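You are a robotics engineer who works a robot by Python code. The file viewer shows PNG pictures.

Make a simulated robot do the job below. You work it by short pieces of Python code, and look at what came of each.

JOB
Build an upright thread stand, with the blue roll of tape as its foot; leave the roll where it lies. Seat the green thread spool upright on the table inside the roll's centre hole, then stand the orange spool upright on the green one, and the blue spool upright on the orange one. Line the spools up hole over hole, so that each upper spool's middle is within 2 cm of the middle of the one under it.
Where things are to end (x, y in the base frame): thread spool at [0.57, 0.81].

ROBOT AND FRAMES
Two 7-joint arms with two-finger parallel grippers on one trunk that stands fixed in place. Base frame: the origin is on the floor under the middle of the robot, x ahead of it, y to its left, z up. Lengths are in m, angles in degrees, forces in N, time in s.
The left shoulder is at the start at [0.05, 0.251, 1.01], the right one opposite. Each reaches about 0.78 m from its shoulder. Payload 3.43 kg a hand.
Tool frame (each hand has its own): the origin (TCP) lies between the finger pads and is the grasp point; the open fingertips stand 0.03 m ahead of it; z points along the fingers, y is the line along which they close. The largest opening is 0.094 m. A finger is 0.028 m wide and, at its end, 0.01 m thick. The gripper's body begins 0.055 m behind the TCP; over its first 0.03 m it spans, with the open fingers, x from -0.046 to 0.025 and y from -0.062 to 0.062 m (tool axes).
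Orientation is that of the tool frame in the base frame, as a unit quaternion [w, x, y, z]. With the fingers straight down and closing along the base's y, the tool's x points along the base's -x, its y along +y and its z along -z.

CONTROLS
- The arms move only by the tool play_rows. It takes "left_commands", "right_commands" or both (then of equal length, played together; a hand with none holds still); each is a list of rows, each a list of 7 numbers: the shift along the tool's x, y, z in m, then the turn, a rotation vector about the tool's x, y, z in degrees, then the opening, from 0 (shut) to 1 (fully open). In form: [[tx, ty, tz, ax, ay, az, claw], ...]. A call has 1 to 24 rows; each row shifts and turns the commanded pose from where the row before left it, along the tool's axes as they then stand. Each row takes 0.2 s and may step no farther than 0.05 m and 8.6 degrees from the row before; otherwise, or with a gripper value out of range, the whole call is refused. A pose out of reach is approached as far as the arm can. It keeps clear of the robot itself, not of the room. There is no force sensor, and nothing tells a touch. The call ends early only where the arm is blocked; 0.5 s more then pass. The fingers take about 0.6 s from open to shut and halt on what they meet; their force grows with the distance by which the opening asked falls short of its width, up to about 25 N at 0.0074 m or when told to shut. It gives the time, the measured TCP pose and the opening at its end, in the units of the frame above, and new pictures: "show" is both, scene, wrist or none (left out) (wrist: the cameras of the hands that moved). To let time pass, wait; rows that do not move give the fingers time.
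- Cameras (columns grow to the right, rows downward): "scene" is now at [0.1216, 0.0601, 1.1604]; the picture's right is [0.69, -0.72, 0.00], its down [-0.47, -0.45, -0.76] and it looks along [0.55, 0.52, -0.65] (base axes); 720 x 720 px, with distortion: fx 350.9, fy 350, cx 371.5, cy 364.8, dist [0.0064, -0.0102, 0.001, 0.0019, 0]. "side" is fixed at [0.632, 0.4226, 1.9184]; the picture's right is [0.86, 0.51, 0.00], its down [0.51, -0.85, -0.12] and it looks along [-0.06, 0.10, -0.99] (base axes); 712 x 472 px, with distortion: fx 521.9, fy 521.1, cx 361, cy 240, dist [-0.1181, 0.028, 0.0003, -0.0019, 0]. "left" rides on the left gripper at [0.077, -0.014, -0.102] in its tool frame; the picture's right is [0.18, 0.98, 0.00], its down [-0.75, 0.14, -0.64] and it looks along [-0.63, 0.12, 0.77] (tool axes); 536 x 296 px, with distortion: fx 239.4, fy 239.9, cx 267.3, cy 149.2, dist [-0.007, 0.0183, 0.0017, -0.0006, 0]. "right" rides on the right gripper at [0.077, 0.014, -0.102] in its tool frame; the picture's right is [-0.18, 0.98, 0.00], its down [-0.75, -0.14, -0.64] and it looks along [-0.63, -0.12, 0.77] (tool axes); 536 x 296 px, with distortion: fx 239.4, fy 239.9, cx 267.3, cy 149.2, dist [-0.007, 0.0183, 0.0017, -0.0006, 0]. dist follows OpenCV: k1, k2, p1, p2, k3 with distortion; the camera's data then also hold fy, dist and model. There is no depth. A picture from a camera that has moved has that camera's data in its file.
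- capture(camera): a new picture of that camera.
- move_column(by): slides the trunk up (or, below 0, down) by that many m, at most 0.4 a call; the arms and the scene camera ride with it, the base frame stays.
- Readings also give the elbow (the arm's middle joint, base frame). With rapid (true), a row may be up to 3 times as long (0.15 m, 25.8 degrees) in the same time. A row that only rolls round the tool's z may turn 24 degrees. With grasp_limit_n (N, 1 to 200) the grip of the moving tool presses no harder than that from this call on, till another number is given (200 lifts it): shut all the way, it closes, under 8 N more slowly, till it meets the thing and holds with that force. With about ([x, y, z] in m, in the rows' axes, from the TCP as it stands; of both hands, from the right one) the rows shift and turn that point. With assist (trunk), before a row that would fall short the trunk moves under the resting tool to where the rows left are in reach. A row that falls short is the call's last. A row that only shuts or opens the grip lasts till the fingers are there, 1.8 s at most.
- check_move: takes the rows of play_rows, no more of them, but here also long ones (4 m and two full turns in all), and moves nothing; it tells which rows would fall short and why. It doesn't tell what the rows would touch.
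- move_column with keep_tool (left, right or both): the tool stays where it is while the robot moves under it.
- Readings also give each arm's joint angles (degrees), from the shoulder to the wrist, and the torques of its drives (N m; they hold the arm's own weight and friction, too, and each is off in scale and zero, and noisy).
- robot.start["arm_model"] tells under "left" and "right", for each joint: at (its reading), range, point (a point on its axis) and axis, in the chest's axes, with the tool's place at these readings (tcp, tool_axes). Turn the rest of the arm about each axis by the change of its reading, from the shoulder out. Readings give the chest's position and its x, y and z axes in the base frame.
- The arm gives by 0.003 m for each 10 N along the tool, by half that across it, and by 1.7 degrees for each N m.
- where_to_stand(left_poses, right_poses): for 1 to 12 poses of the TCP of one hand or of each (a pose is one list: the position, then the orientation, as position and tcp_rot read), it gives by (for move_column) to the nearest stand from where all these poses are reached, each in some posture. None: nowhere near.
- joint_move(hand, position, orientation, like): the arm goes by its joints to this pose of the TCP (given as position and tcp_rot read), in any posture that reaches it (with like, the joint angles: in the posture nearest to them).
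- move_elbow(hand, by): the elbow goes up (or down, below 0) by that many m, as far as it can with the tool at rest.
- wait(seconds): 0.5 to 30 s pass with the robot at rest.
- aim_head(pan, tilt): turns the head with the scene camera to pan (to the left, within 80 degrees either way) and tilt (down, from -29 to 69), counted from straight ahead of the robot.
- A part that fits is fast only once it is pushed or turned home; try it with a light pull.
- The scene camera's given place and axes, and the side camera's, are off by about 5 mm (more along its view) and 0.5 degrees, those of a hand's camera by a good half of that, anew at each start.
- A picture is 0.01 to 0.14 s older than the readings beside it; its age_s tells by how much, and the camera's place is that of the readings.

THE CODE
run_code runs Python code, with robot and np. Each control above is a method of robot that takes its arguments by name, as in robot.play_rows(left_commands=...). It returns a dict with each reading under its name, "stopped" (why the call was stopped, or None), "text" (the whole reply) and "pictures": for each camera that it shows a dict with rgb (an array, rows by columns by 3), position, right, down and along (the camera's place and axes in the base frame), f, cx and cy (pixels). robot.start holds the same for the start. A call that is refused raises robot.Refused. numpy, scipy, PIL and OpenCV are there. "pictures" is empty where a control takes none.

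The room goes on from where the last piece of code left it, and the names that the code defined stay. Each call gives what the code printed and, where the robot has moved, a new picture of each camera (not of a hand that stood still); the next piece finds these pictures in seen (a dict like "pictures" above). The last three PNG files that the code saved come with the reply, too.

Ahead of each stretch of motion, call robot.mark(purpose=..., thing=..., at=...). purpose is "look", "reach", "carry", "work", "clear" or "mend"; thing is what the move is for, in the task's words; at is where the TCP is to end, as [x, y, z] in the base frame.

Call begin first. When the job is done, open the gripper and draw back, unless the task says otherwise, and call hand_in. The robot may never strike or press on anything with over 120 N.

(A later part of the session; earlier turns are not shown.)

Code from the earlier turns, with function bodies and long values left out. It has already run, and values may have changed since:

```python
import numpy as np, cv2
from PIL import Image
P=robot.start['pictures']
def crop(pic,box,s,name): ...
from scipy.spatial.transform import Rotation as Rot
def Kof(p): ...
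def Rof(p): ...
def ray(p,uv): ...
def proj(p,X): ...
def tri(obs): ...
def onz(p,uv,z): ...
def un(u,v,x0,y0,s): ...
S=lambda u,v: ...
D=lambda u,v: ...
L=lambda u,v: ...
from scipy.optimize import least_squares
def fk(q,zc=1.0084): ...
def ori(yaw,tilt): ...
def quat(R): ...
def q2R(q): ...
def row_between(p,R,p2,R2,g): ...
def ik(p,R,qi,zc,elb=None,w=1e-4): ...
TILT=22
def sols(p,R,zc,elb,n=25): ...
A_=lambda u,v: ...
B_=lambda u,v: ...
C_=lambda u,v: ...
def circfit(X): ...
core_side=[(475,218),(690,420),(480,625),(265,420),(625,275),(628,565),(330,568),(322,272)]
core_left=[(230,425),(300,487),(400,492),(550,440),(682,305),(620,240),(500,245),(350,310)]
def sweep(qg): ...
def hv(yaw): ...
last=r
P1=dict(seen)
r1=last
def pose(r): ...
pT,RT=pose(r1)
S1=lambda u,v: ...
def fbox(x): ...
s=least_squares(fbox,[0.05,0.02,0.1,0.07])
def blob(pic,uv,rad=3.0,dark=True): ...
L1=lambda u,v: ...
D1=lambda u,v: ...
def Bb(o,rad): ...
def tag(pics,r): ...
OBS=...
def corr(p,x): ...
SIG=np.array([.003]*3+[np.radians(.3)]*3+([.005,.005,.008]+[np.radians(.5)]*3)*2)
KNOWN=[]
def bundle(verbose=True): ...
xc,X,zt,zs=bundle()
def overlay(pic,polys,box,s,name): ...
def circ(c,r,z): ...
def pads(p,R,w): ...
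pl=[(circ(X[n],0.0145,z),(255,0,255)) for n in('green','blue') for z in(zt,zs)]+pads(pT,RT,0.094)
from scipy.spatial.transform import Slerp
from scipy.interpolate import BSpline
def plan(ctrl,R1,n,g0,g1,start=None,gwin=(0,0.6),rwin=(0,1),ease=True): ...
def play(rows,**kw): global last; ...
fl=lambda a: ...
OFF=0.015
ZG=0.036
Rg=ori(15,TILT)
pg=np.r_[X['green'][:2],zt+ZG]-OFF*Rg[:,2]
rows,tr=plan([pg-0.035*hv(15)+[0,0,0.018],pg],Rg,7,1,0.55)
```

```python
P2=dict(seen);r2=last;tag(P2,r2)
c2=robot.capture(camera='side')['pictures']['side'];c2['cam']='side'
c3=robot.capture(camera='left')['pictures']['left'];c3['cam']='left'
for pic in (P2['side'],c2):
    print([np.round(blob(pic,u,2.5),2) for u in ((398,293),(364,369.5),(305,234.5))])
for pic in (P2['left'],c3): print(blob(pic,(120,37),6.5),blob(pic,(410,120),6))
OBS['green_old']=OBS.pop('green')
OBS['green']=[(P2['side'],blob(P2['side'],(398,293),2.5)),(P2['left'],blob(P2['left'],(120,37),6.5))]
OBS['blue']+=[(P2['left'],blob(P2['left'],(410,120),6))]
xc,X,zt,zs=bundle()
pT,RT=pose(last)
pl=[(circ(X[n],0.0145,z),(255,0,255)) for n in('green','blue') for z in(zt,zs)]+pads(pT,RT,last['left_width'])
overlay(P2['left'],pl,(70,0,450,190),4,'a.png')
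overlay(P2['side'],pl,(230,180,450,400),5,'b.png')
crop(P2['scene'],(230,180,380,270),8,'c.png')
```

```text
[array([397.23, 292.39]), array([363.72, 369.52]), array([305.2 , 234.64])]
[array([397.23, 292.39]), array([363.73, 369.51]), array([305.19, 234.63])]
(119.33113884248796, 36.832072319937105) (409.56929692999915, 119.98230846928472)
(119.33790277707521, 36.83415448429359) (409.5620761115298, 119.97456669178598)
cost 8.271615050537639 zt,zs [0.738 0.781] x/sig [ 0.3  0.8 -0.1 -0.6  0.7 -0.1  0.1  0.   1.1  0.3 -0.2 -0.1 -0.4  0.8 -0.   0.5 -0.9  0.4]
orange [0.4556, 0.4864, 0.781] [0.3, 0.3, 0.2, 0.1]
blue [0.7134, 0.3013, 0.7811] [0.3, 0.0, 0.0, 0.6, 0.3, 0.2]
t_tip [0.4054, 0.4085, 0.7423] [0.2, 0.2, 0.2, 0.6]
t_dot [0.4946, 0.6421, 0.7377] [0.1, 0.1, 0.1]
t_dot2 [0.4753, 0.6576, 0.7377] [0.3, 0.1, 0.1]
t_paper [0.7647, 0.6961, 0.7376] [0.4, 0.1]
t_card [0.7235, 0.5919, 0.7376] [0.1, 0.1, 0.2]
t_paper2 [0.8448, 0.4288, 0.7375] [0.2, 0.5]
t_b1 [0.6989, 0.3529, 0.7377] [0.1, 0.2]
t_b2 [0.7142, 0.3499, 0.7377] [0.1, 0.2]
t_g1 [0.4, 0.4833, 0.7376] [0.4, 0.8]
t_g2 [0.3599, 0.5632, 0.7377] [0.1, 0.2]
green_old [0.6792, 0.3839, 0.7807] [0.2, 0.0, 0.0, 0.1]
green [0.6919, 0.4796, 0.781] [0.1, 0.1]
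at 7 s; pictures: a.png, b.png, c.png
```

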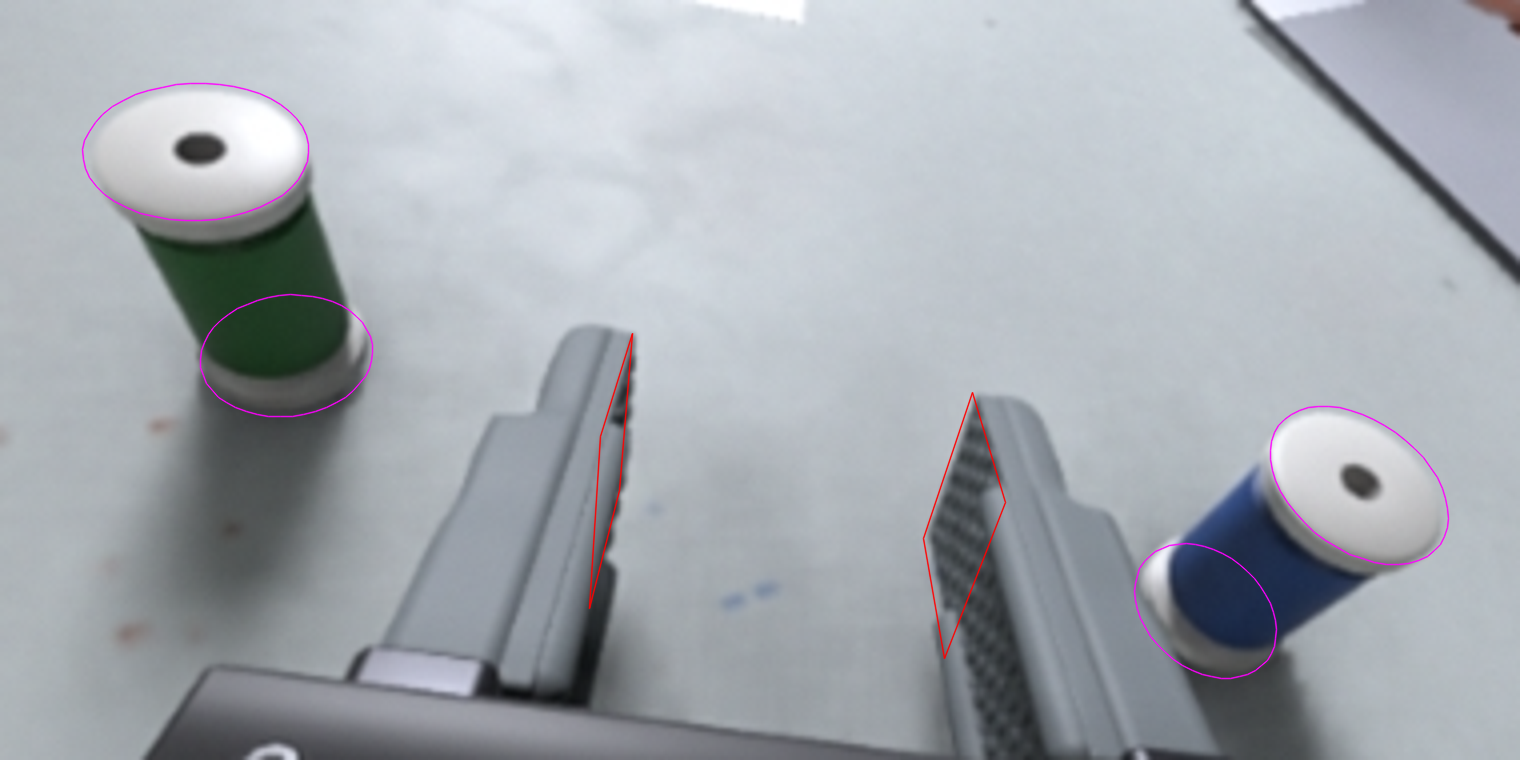

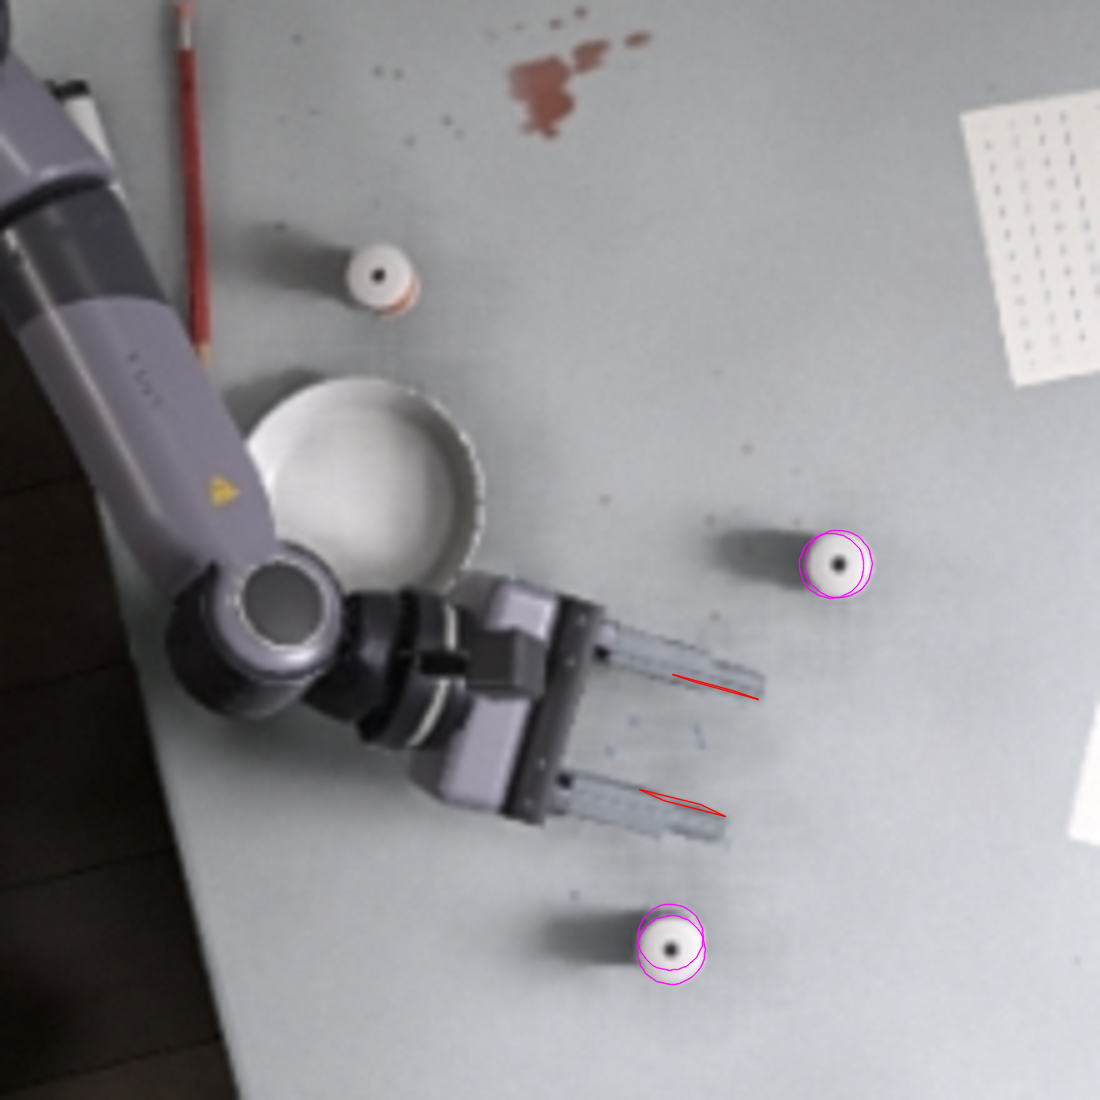

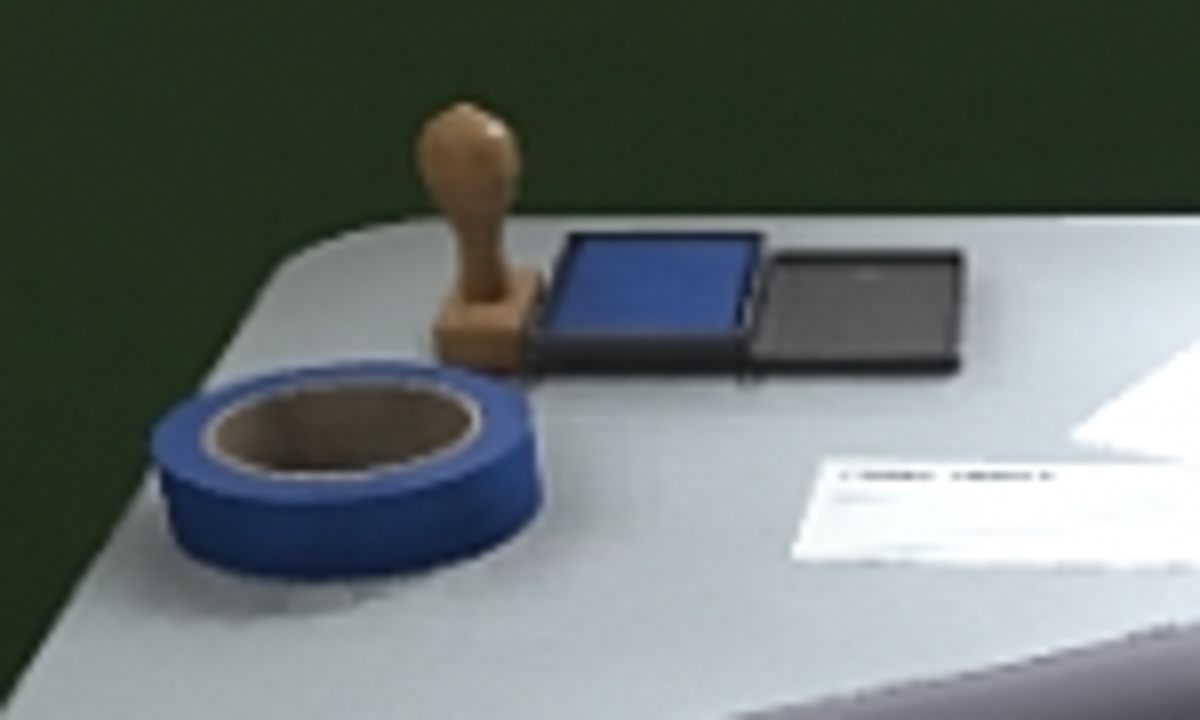

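```python
def simq(tr,q=None,zc=None):
    q=np.array(last['left_joint angles'] if q is None else q,float);zc=zc or last['chest position'][2];out=[]
    for p,R in tr:
        for it in range(6):
            a,b,J=fk(q,zc);e=np.r_[p-a,Rot.from_matrix(R@b.T).as_rotvec()];Jm=np.zeros((6,7))
            for i in range(7):
                d=q.copy();d[i]+=0.01;a2,b2,_=fk(d,zc);Jm[:,i]=np.r_[a2-a,Rot.from_matrix(b2@b.T).as_rotvec()]/np.radians(0.01)
            q=q+np.degrees(Jm.T@np.linalg.solve(Jm@Jm.T+1e-6*np.eye(6),e))*(0.5 if it<2 else 1)
        out.append((q.copy(),fk(q,zc)[2]))
    return out
print('check of the model',simq(tr,r1['left_joint angles'])[-1][0].round(1),last['left_joint angles'])
def hand_pts(w):
    Q=[]
    for y in np.linspace(-.02,.02,3):
        for z in np.linspace(-.1,-.065,4): Q.append([-.046,y,z])
    for y in np.linspace(-.06,.06,13):
        for z in (-.055,-.07,-.085,-.1): Q.append([-.025,y,z])
    for sg in(1,-1):
        for z in np.linspace(-.055,.03,18):
            for x in(-.015,0,.015):
                for t in (0,0.01 if z>0.008 else 0.016): Q.append([x,sg*(w/2+t),z])
    return np.array(Q)
def cyl_d(Q,c,r,top):
    a=np.linalg.norm(Q[:,:2]-np.array(c)[:2],axis=1)-r;b=Q[:,2]-top
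    return np.where((a>0)&(b>0),np.hypot(a,b),np.maximum(a,b)).min()
def clearance(tr,rows,obst,start=None,q=None):
    qs=simq(tr,q)
    for (p,R),row,(q,J) in zip(tr,rows,qs):
        Q=p+hand_pts(row[6]*0.094)@R.T;arm=np.linspace(J[3],J[5],15)
        print(p,'elb',J[3],q.round(0),{n:(round(float(cyl_d(Q,*o)),3),round(float(cyl_d(arm,*o)-0.048),3)) for n,o in obst.items()})
DISH=([0.498,0.395],0.057,zt+0.026)
sp=lambda n:(X[n],0.0145,zs)
Rg=ori(24,TILT);pg=np.r_[X['green'][:2],zt+ZG]-OFF*Rg[:,2]
pc,_=pose(last)
rows,tr=plan([pc+[-0.035,0.015,0.025],pg-0.075*hv(24)+[0,0,0.03],pg],Rg,10,0.55,0.55,rwin=(0,0.8))
clearance(tr,rows,dict(dish=DISH,green=sp('green'),orange=sp('orange'),blue=sp('blue')))
print(robot.check_move(left_commands=rows)['text'],pg)
```

```text
check of the model [  60.5   48.3  -60.5   83.9   13.   -51.1 -115.3] [60.4, 48.3, -60.5, 84.1, 13.2, -51.3, -115.5]
[0.661 0.381 0.78 ] elb [0.235 0.465 0.836] [  60.   49.  -60.   86.   13.  -53. -115.] {'dish': (0.012, 0.038), 'green': (0.041, 0.195), 'orange': (0.105, 0.075), 'blue': (0.039, 0.173)}
[0.652 0.387 0.786] elb [0.229 0.471 0.839] [  60.   51.  -60.   88.   14.  -54. -114.] {'dish': (0.012, 0.044), 'green': (0.038, 0.202), 'orange': (0.096, 0.078), 'blue': (0.049, 0.183)}
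[0.641 0.4   0.794] elb [0.219 0.481 0.843] [  60.   54.  -59.   91.   14.  -56. -114.] {'dish': (0.013, 0.051), 'green': (0.036, 0.208), 'orange': (0.083, 0.08), 'blue': (0.067, 0.197)}
[0.634 0.417 0.798] elb [0.211 0.488 0.847] [  59.   56.  -59.   92.   15.  -56. -114.] {'dish': (0.017, 0.056), 'green': (0.034, 0.208), 'orange': (0.071, 0.078), 'blue': (0.086, 0.205)}
[0.636 0.436 0.798] elb [0.209 0.49  0.849] [  60.   56.  -58.   90.   15.  -55. -114.] {'dish': (0.019, 0.055), 'green': (0.026, 0.198), 'orange': (0.065, 0.07), 'blue': (0.1, 0.205)}
[0.646 0.452 0.794] elb [0.214 0.486 0.847] [  60.   55.  -58.   85.   15.  -53. -114.] {'dish': (0.021, 0.051), 'green': (0.016, 0.182), 'orange': (0.067, 0.06), 'blue': (0.108, 0.196)}
[0.658 0.462 0.788] elb [0.223 0.479 0.845] [  61.   53.  -58.   80.   14.  -52. -115.] {'dish': (0.021, 0.045), 'green': (0.011, 0.166), 'orange': (0.075, 0.051), 'blue': (0.104, 0.185)}
[0.669 0.469 0.784] elb [0.229 0.473 0.844] [  61.   51.  -59.   76.   14.  -49. -116.] {'dish': (0.024, 0.041), 'green': (0.011, 0.154), 'orange': (0.083, 0.044), 'blue': (0.102, 0.177)}
[0.676 0.472 0.781] elb [0.234 0.469 0.844] [  62.   50.  -59.   73.   14.  -48. -116.] {'dish': (0.029, 0.039), 'green': (0.011, 0.145), 'orange': (0.089, 0.04), 'blue': (0.1, 0.171)}
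[0.679 0.474 0.779] elb [0.237 0.467 0.843] [  62.   50.  -59.   72.   14.  -47. -117.] {'dish': (0.032, 0.037), 'green': (0.011, 0.141), 'orange': (0.092, 0.038), 'blue': (0.099, 0.169)}
every row is in reach [0.679 0.474 0.779]
at 7 s; pictures: scene, side
```

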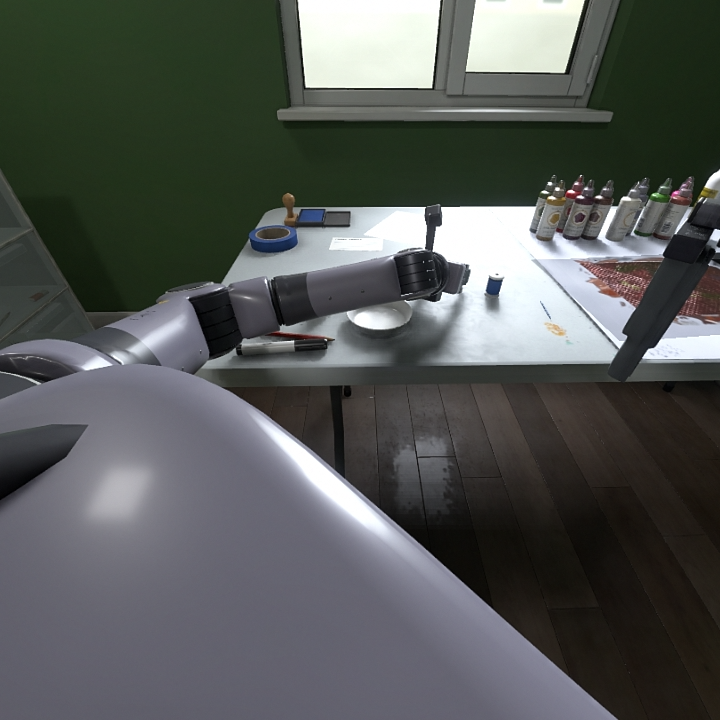

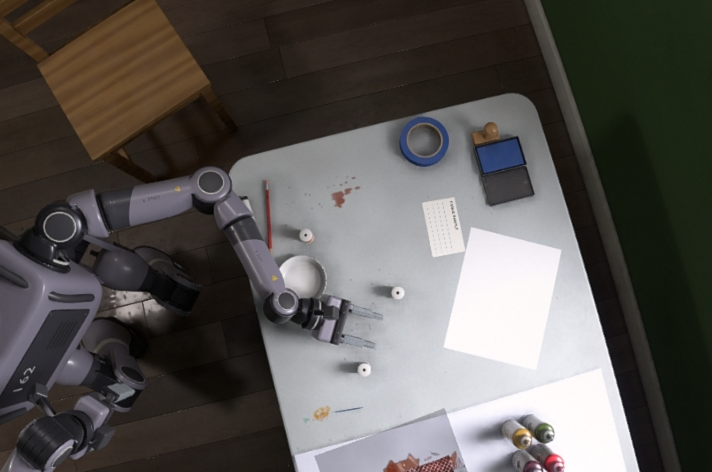

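```python
rows,tr=plan([pc+[-0.03,0.012,0.035],pg-0.075*hv(24)+[0,0,0.035],pg],Rg,9,0.55,0.55,rwin=(0,0.8))
robot.mark(purpose='mend',thing='green thread spool',at=fl(pg))
play(rows,show='both');
pics=last['pictures'];tag(pics,last);pT,RT=pose(last)
pl=[(circ(X[n],0.0145,z),(255,0,255)) for n in('green',) for z in(zt,zs)]+pads(pT,RT,last['left_width'])
overlay(pics['left'],pl,(170,50,370,190),6,'a.png')
print(pg)
```

```text
{'stopped': None, 't': 9.2, 'left_position': [0.6808, 0.4778, 0.779], 'left_tcp_rot': [-0.117, 0.81, 0.171, 0.548], 'left_width': 0.0519, 'left_joint angles': [62.3, 49.6, -58.9, 70.8, 14.5, -46.1, -117.2], 'left_joint torques': [13.24, 3.57, 6.04, 2.19, -0.68, 0.41, 0.02], 'left_elbow': [0.2364, 0.4654, 0.8422], 'chest position': [0.0004, 0.0002, 0.9303]}
yaw 23.97 tilt 21.81 roll -0.12
[0.679 0.474 0.779]
at 9 s; pictures: scene, left, side, a.png
```

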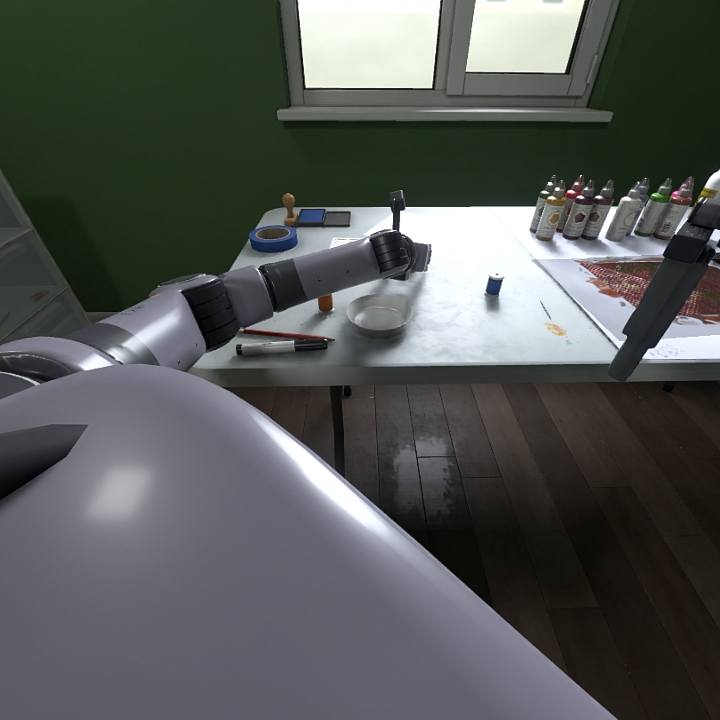

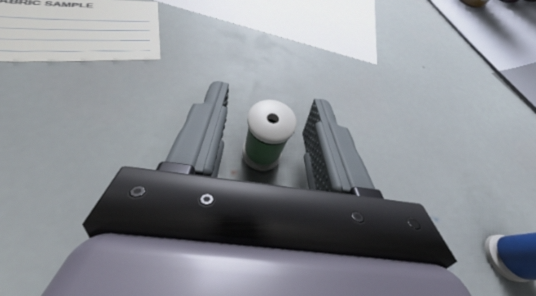

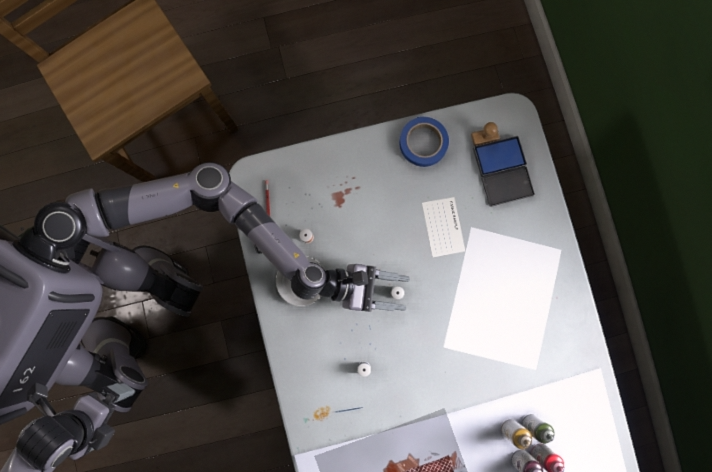

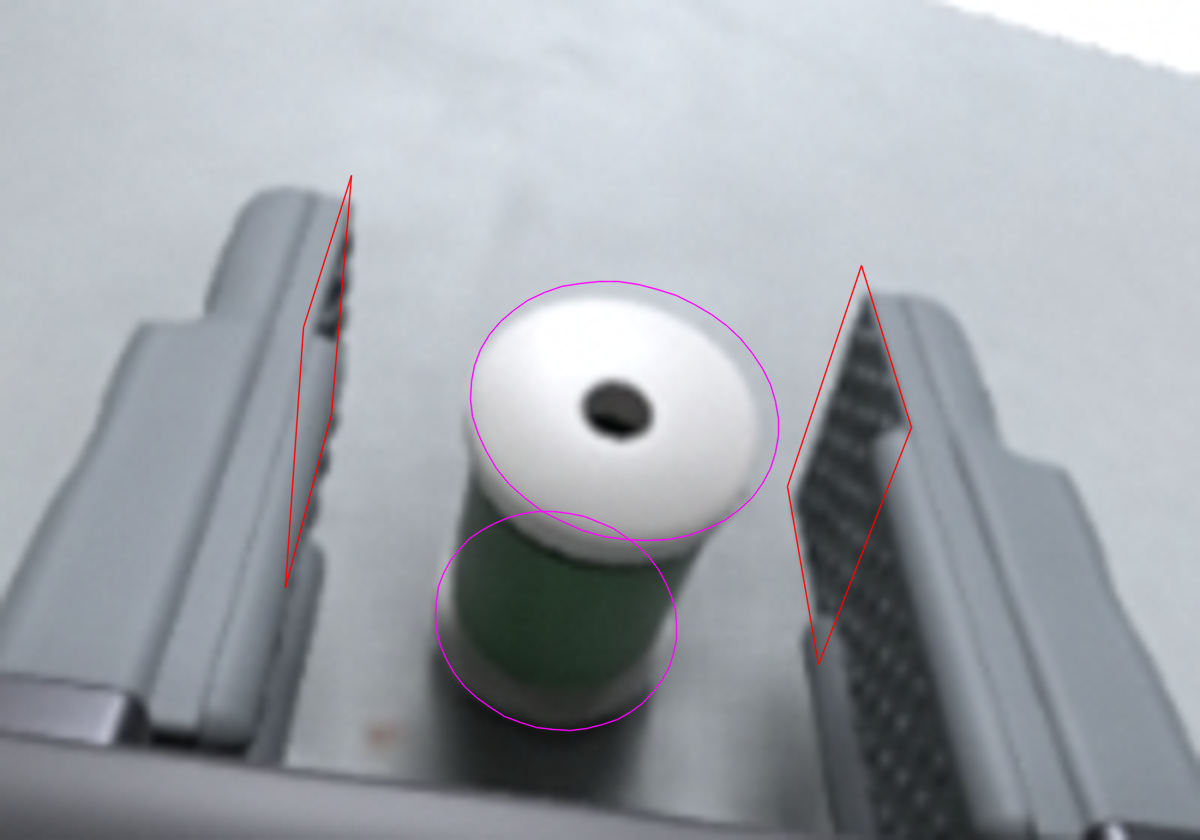

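```python
P3=dict(pics);r3=last
SHOT={id(P['left']):0,id(P1['left']):1,id(P2['left']):2,id(P3['left']):3}
OBS['green']+=[(P3['left'],blob(P3['left'],un(617,409,170,50,6),9))]
OBS['t_card']+=[(P3['left'],(160.3,58.8))];OBS['t_paper2']+=[(P3['left'],(377,63.8))]
OBS['t_p1']=[Bb(D1(904,426),2),(P3['left'],blob(P3['left'],un(382,735,170,50,6),3.5)),(P2['left'],blob(P2['left'],un(232,528,70,0,4),3.5))]
def corr2(p,x,e):
    q=corr(p,x)
    if id(p) in SHOT and e is not None:
        d=e[SHOT[id(p)]];dR=Rot.from_rotvec(d[3:]).as_matrix();R=Rof(q)@dR.T
        tcp=q['position']+0.13*np.array(q['along'])
        q['position']=tcp+dR@(q['position']-tcp)+d[:3];q['right'],q['down'],q['along']=R
    return q
ES=np.array([.0008]*3+[np.radians(.15)]*3)
LEVEL={'orange':1,'green':1,'blue':1,'green_old':1}
def bundle(verbose=True):
    names=list(OBS);X0=np.array([tri(OBS[n])[0] for n in names]);m=len(SHOT);o=20+6*m
    def f(v):
        x=v[:18];zt,zs=v[18:20];e=v[20:o].reshape(m,6);X=v[o:].reshape(-1,3);r=[x/SIG,(e/ES).ravel()];cache={}
        for n,Y in zip(names,X):
            for p,uv in OBS[n]:
                if id(p) not in cache: cache[id(p)]=corr2(p,x,e)
                r.append((proj(cache[id(p)],Y)[0]-uv)/(0.5 if p['cam']!='side' else 0.25))
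            if n.startswith('t_') and n!='t_tip': r.append([(Y[2]-zt)/0.0005])
            if n in LEVEL: r.append([(Y[2]-zt-(zs-zt)*LEVEL[n])/0.0003])
        return np.concatenate(r)
    s=least_squares(f,np.r_[np.zeros(18),0.737,0.78,np.zeros(6*m),X0.ravel()],loss='soft_l1',x_scale=0.003)
    X=dict(zip(names,s.x[o:].reshape(-1,3)));x=s.x[:18];e=s.x[20:o].reshape(m,6)
    if verbose:
        print('cost',s.cost,'zt,zs',fl(s.x[18:20]),'x/sig',(x/SIG).round(1));print((e/ES).round(1))
        for n in names: print(n,fl(X[n]),[float(np.linalg.norm(proj(corr2(p,x,e),X[n])[0]-uv).round(1)) for p,uv in OBS[n]])
    return x,X,s.x[18],s.x[19],e
xc,X,zt,zs,ee=bundle()
pT,RT=pose(last)
top=onz(corr(P3['left'],xc),OBS['green'][-1][1],zs);print('top',fl(top),'in tool',fl(RT.T@(top-pT)))
C8=lambda u,v:un(u,v,230,180,8)
core_scene=[(210,437),(478,420),(345,385),(340,475),(250,465),(430,460),(260,398),(430,391)]
for z in (zt+.021,zt+.024,zt+.027):
    print(fl([z]),'side',circfit([onz(corr(P['side'],xc),A_(*u),z) for u in core_side]),'left',circfit([onz(corr2(P['left'],xc,ee),B_(*u),z) for u in core_left]))
RC=circfit([onz(corr(P['side'],xc),A_(*u),zt+.024) for u in core_side])[0]
pl=[(circ(RC,r_,z),(255,0,255)) for r_,z in((0.0555,zt),(0.0555,zt+.024),(0.038,zt+.024))]
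overlay(P3['scene'],pl,(240,210,310,270),14,'a.png')
overlay(P['left'],pl,(415,155,505,225),10,'b.png')
overlay(P3['side'],pl,(385,105,465,180),10,'c.png')
```

```text
cost 176.30746373818738 zt,zs [0.737, 0.7812] x/sig [ 0.5  0.4 -0.4 -0.1  0.9  0.3 -0.1 -0.   0.8  0.2 -0.4  0.  -0.3  0.7 -0.2  0.6 -0.8  0.6]
[[ 0.1  0.   0.  -0.1  0.   0.2]
 [-0.6  0.1  0.2  0.  -0.   0.3]
 [ 0.3  0.6 -1.   0.3  0.2 -0.4]
 [ 0.3 -0.8  0.8  0.1 -0.   0.1]]
orange [0.4553, 0.4866, 0.7811] [0.3, 0.3, 0.3, 0.2]
blue [0.7141, 0.3015, 0.7812] [0.3, 0.0, 0.0, 0.2, 0.3, 0.1]
t_tip [0.4051, 0.4086, 0.7423] [0.2, 0.2, 0.2, 0.6]
t_dot [0.4942, 0.6428, 0.7371] [0.2, 0.0, 0.1]
t_dot2 [0.4748, 0.6584, 0.7371] [0.3, 0.1, 0.1]
t_paper [0.7651, 0.6976, 0.7369] [0.4, 0.0]
t_card [0.7234, 0.5931, 0.7369] [0.3, 0.2, 0.1, 0.6]
t_paper2 [0.8459, 0.4293, 0.737] [0.3, 0.4, 0.2]
t_b1 [0.6996, 0.3529, 0.7371] [0.1, 0.2]
t_b2 [0.7149, 0.35, 0.7371] [0.1, 0.2]
t_g1 [0.3995, 0.4838, 0.737] [0.3, 1.0]
t_g2 [0.3593, 0.5635, 0.7371] [0.1, 0.1]
green_old [0.6796, 0.3841, 0.7811] [0.4, 0.1, 0.0, 0.2]
green [0.6923, 0.4797, 0.7813] [0.1, 0.3, 0.4]
t_p1 [0.6569, 0.4684, 0.7368] [15.4, 32.6, 0.4]
top [0.6916, 0.48, 0.7812] in tool [0.006, 0.0024, 0.0092]
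[0.758] side (array([0.572, 0.815]), np.float64(0.040860858788830626), np.float64(0.0006199106024390999)) left (array([0.575, 0.819]), np.float64(0.03933850278497414), np.float64(0.0038625965128189985))
[0.761] side (array([0.572, 0.814]), np.float64(0.04075465492709143), np.float64(0.0006182993563371084)) left (array([0.572, 0.815]), np.float64(0.03897486667668831), np.float64(0.0038268915554916585))
[0.764] side (array([0.572, 0.813]), np.float64(0.040648451065345405), np.float64(0.0006166881102301763)) left (array([0.57 , 0.811]), np.float64(0.038611230568357996), np.float64(0.0037911865981154758))
Traceback (most recent call last):
  File "code16", line 44, in <module>
    overlay(P3['side'],pl,(385,105,465,180),10,'c.png')
            ~~^^^^^^^^
KeyError: 'side'
at 9 s; pictures: a.png, b.png
```

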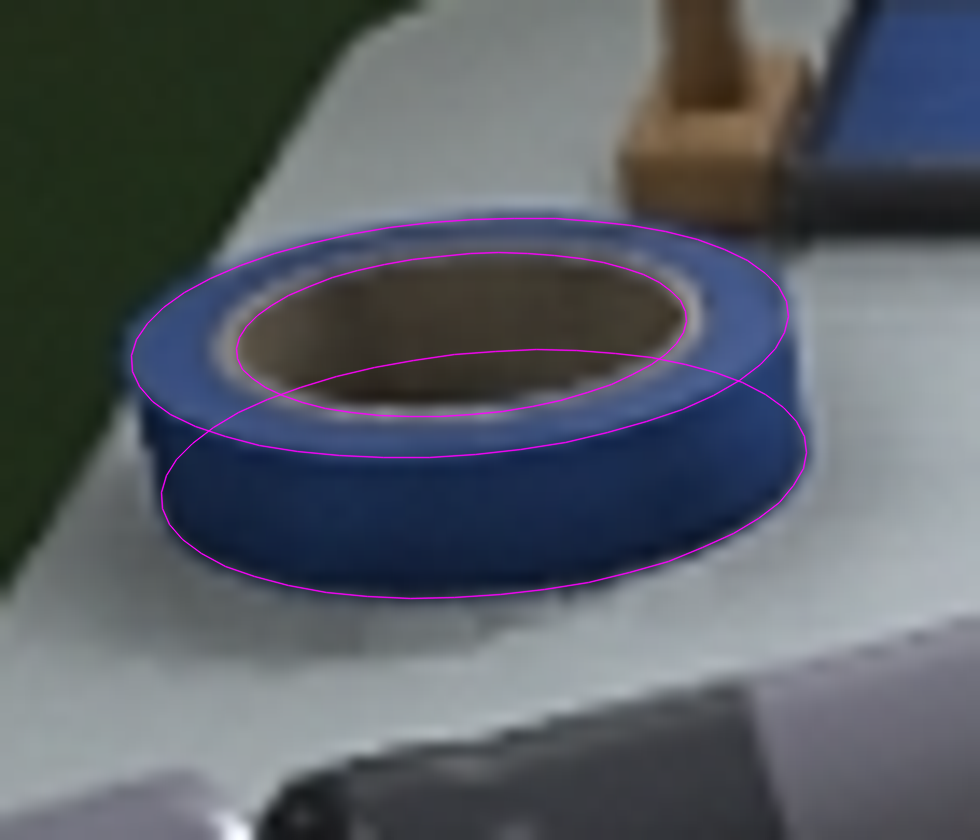

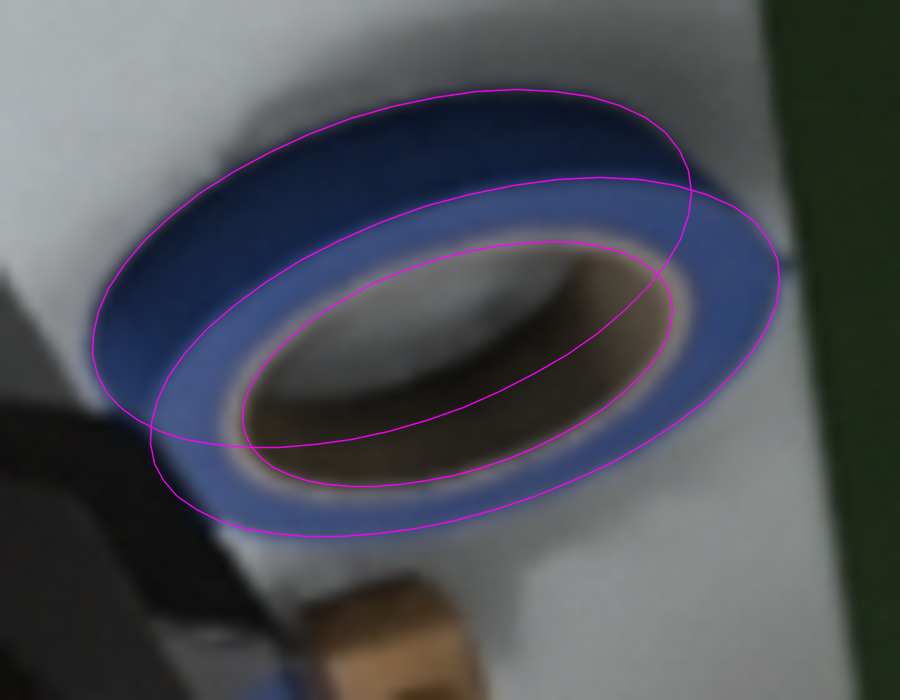

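```python
OBS.pop('t_p1')
robot.mark(purpose='reach',thing='green thread spool',at=fl(pT+RT@[-0.0005,0.002,-0.003]))
play([[-0.0005,0.002,-0.003,0,0,0,0.42],[0,0,0,0,0,0,0]],grasp_limit_n=14,show='wrist');
pic=last['pictures']['left'];pic['cam']='left';pT,RT=pose(last)
crop(pic,(200,70,340,190),7,'a.png')
uv=blob(pic,(268,113),9);top=onz(corr(pic,xc),uv,zs);print(uv,'top',fl(top),'in tool',fl(RT.T@(top-pT)))
TGT=np.array([0.5705,0.8115])
Rp=ori(47,TILT)
def place_tcp(xy,ztop,R,toptool): return np.r_[xy,ztop]-R@toptool
gt=RT.T@(top-pT);pp=place_tcp(TGT,zs,Rp,gt);print(pp)
rows,tr=plan([pT+[0,0,0.09],pp-0.03*hv(47)+[0.03,-0.04,0.11],pp+[0,0,0.10],pp+[0,0,0.012]],Rp,16,0,0,rwin=(0.08,0.8))
ROLL=(RC,0.0555,zt+.024)
for (p_,R_) in tr: print(fl(p_+R_@gt-[0,0,zs-zt]),round(float(np.linalg.norm((p_+R_@gt)[:2]-RC)),3))
clearance(tr,[[0]*6+[0.3]]*len(tr),dict(dish=DISH,orange=sp('orange'),roll=ROLL))
print(robot.check_move(left_commands=rows)['text'])
```

```text
{'stopped': None, 't': 10.8, 'left_position': [0.6775, 0.4747, 0.7784], 'left_tcp_rot': [-0.117, 0.811, 0.172, 0.547], 'left_width': 0.0271, 'left_joint angles': [62.0, 49.8, -58.9, 71.7, 14.3, -46.7, -116.8], 'left_joint torques': [13.3, 3.98, 6.03, 2.35, -0.66, 0.43, 0.03], 'left_elbow': [0.2381, 0.4672, 0.8445], 'chest position': [0.0004, 0.0002, 0.9303]}
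yaw 24.05 tilt 21.98 roll -0.09
(270.603502501787, 114.19894567548248) top [0.6916, 0.4802, 0.7812] in tool [0.0082, 0.0007, 0.013]
[0.56  0.801 0.778]
[0.6914, 0.4808, 0.7489] 0.354
[0.6891, 0.4862, 0.7719] 0.348
[0.681, 0.5062, 0.8006] 0.326
[0.6692, 0.5349, 0.8192] 0.295
[0.656, 0.567, 0.8299] 0.261
[0.6423, 0.6002, 0.8356] 0.225
[0.6284, 0.6337, 0.8384] 0.189
[0.6148, 0.6674, 0.8406] 0.153
[0.6015, 0.7013, 0.8424] 0.116
[0.5889, 0.7354, 0.8436] 0.08
[0.5777, 0.77, 0.8431] 0.044
[0.5724, 0.7993, 0.8269] 0.015
[0.571, 0.8084, 0.7966] 0.006
[0.5706, 0.8108, 0.7729] 0.003
[0.5705, 0.8114, 0.757] 0.003
[0.5705, 0.8115, 0.749] 0.003
[0.677 0.475 0.79 ] elb [0.236 0.469 0.848] [  63.   50.  -59.   73.   16.  -48. -118.] {'dish': (0.036, 0.046), 'orange': (0.093, 0.045), 'roll': (0.255, 0.322)}
[0.675 0.481 0.813] elb [0.234 0.474 0.857] [  65.   52.  -58.   74.   19.  -49. -121.] {'dish': (0.054, 0.066), 'orange': (0.099, 0.059), 'roll': (0.253, 0.324)}
[0.667 0.5   0.842] elb [0.23  0.481 0.869] [  68.   54.  -58.   75.   22.  -52. -123.] {'dish': (0.079, 0.091), 'orange': (0.107, 0.078), 'roll': (0.244, 0.323)}
[0.656 0.528 0.861] elb [0.221 0.49  0.878] [  69.   56.  -57.   75.   24.  -53. -125.] {'dish': (0.099, 0.11), 'orange': (0.109, 0.091), 'roll': (0.227, 0.315)}
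[0.643 0.56  0.871] elb [0.211 0.498 0.884] [  70.   59.  -56.   74.   26.  -53. -127.] {'dish': (0.115, 0.125), 'orange': (0.113, 0.1), 'roll': (0.199, 0.302)}
[0.629 0.592 0.877] elb [0.2   0.505 0.888] [  70.   62.  -55.   72.   27.  -52. -128.] {'dish': (0.131, 0.138), 'orange': (0.12, 0.107), 'roll': (0.17, 0.285)}
[0.616 0.625 0.88 ] elb [0.191 0.511 0.892] [  70.   64.  -55.   70.   29.  -51. -130.] {'dish': (0.148, 0.15), 'orange': (0.128, 0.114), 'roll': (0.143, 0.268)}
[0.602 0.659 0.882] elb [0.184 0.515 0.895] [  70.   66.  -55.   67.   30.  -49. -131.] {'dish': (0.169, 0.164), 'orange': (0.138, 0.123), 'roll': (0.12, 0.252)}
[0.59  0.692 0.884] elb [0.179 0.518 0.898] [  71.   67.  -54.   63.   32.  -47. -134.] {'dish': (0.191, 0.179), 'orange': (0.155, 0.134), 'roll': (0.104, 0.237)}
[0.577 0.726 0.885] elb [0.179 0.518 0.901] [  72.   67.  -54.   57.   33.  -45. -137.] {'dish': (0.213, 0.195), 'orange': (0.175, 0.146), 'roll': (0.099, 0.222)}
[0.567 0.76  0.884] elb [0.185 0.516 0.904] [  74.   66.  -54.   49.   35.  -42. -142.] {'dish': (0.238, 0.208), 'orange': (0.198, 0.156), 'roll': (0.098, 0.208)}
[0.562 0.789 0.868] elb [0.198 0.509 0.903] [  75.   63.  -54.   39.   37.  -36. -147.] {'dish': (0.253, 0.208), 'orange': (0.214, 0.155), 'roll': (0.082, 0.183)}
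[0.56  0.798 0.838] elb [0.203 0.505 0.895] [  73.   61.  -54.   34.   38.  -31. -147.] {'dish': (0.249, 0.197), 'orange': (0.209, 0.142), 'roll': (0.052, 0.156)}
[0.56  0.8   0.814] elb [0.206 0.501 0.887] [  70.   60.  -54.   31.   38.  -27. -146.] {'dish': (0.244, 0.187), 'orange': (0.204, 0.13), 'roll': (0.028, 0.138)}
[0.56  0.801 0.798] elb [0.209 0.499 0.881] [  69.   59.  -54.   29.   38.  -25. -146.] {'dish': (0.241, 0.18), 'orange': (0.202, 0.123), 'roll': (0.012, 0.128)}
[0.56  0.801 0.79 ] elb [0.211 0.497 0.878] [  68.   59.  -54.   28.   38.  -24. -145.] {'dish': (0.239, 0.177), 'orange': (0.201, 0.119), 'roll': (0.004, 0.123)}
every row is in reach
at 11 s; pictures: scene, left, side, a.png
```

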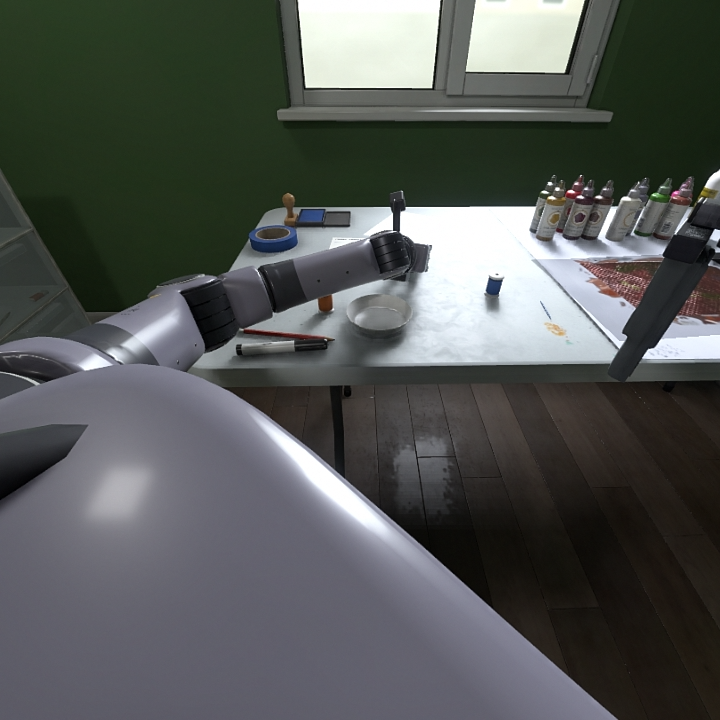

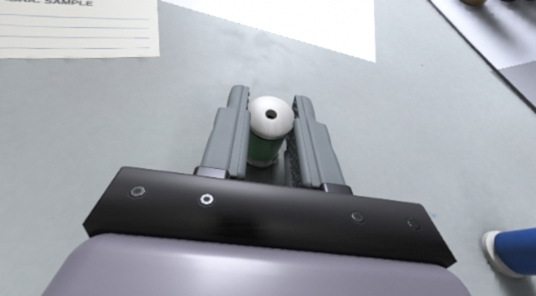

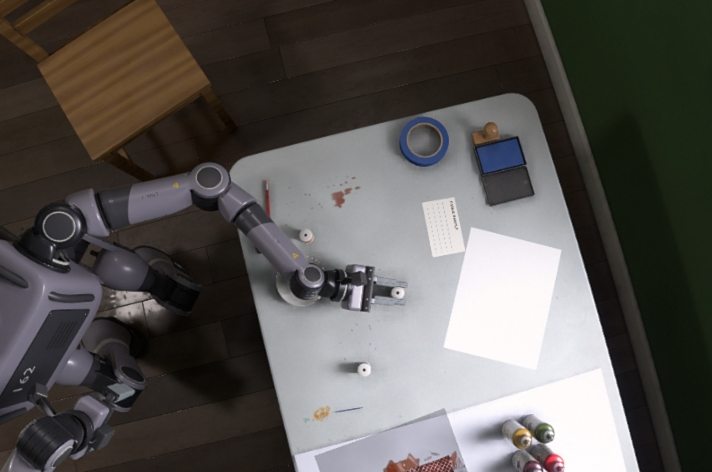

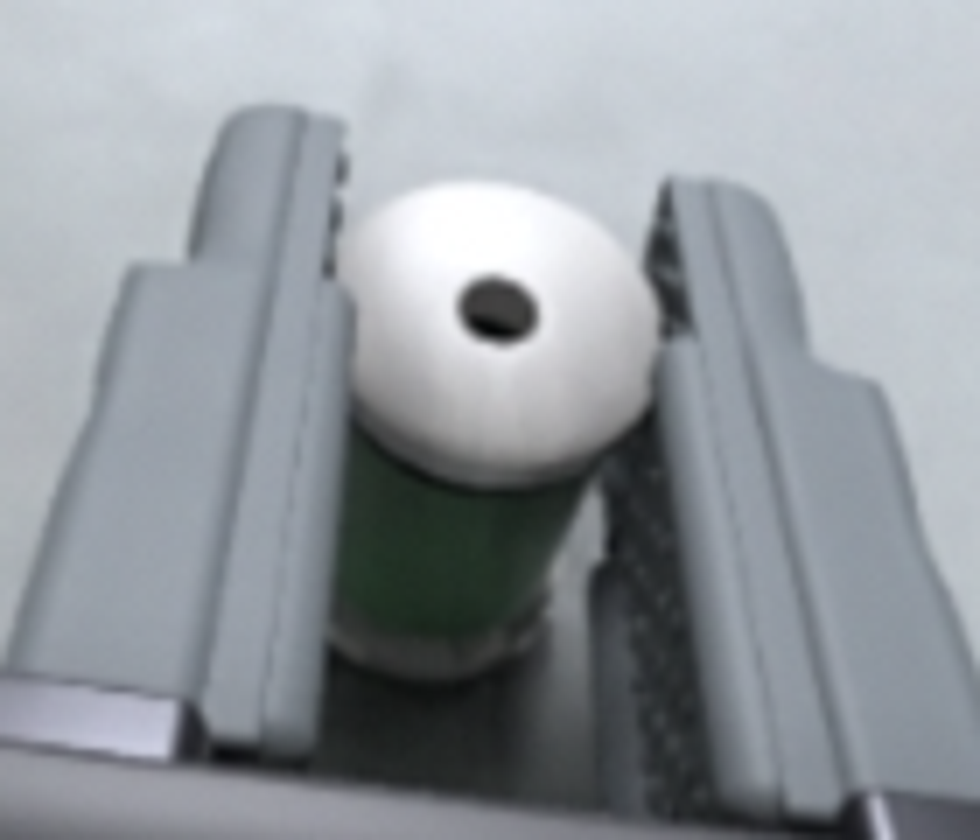

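```python
uvg=uv;picg=pic
rows,tr=plan([pT+[0,0,0.06],pp-0.03*hv(47)+[0.03,-0.04,0.08],pp+[0,0,0.075],pp+[0,0,0.011]],Rp,16,0,0,rwin=(0.08,0.8))
print([(round(float((p_+R_@gt)[2]-zs),3),round(float(np.linalg.norm((p_+R_@gt)[:2]-RC)),3)) for p_,R_ in tr])
robot.mark(purpose='carry',thing='green thread spool',at=fl(pp))
play(rows,show='both');print(pp)
pics=last['pictures'];tag(pics,last);pT,RT=pose(last)
pl=[(circ(RC,r_,z),(255,0,255)) for r_,z in((0.038,zt),(0.0555,zt+.024),(0.038,zt+.024))]
tp=pT+RT@gt
pl+=[(circ(tp,0.014,tp[2]),(255,0,0)),(circ(tp,0.014,tp[2]-(zs-zt)),(255,0,0))]
overlay(pics['left'],pl,(150,20,390,200),5,'a.png')
overlay(pics['scene'],pl,(220,180,340,290),8,'b.png')
print(blob(pics['left'],uvg,9),uvg,tp)
```

```text
[(0.011, 0.353), (0.03, 0.343), (0.048, 0.317), (0.059, 0.286), (0.065, 0.253), (0.069, 0.221), (0.071, 0.188), (0.074, 0.155), (0.075, 0.122), (0.077, 0.09), (0.078, 0.057), (0.075, 0.025), (0.054, 0.008), (0.033, 0.004), (0.018, 0.003), (0.011, 0.003)]
{'stopped': None, 't': 14.5, 'left_position': [0.5592, 0.8009, 0.7905], 'left_tcp_rot': [-0.223, 0.758, 0.334, 0.514], 'left_width': 0.027, 'left_joint angles': [67.4, 58.8, -53.2, 28.7, 36.7, -23.9, -144.0], 'left_joint torques': [11.77, 5.27, 3.13, 2.14, -0.21, 0.89, -0.04], 'left_elbow': [0.2091, 0.4979, 0.8773], 'chest position': [0.0004, 0.0002, 0.9303]}
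yaw 47.23 tilt 21.85 roll 0.30
[0.56  0.801 0.778]
(270.57815564007734, 114.21157364147243) (270.603502501787, 114.19894567548248) [0.57  0.812 0.793]
at 14 s; pictures: scene, left, side, a.png, b.png
```

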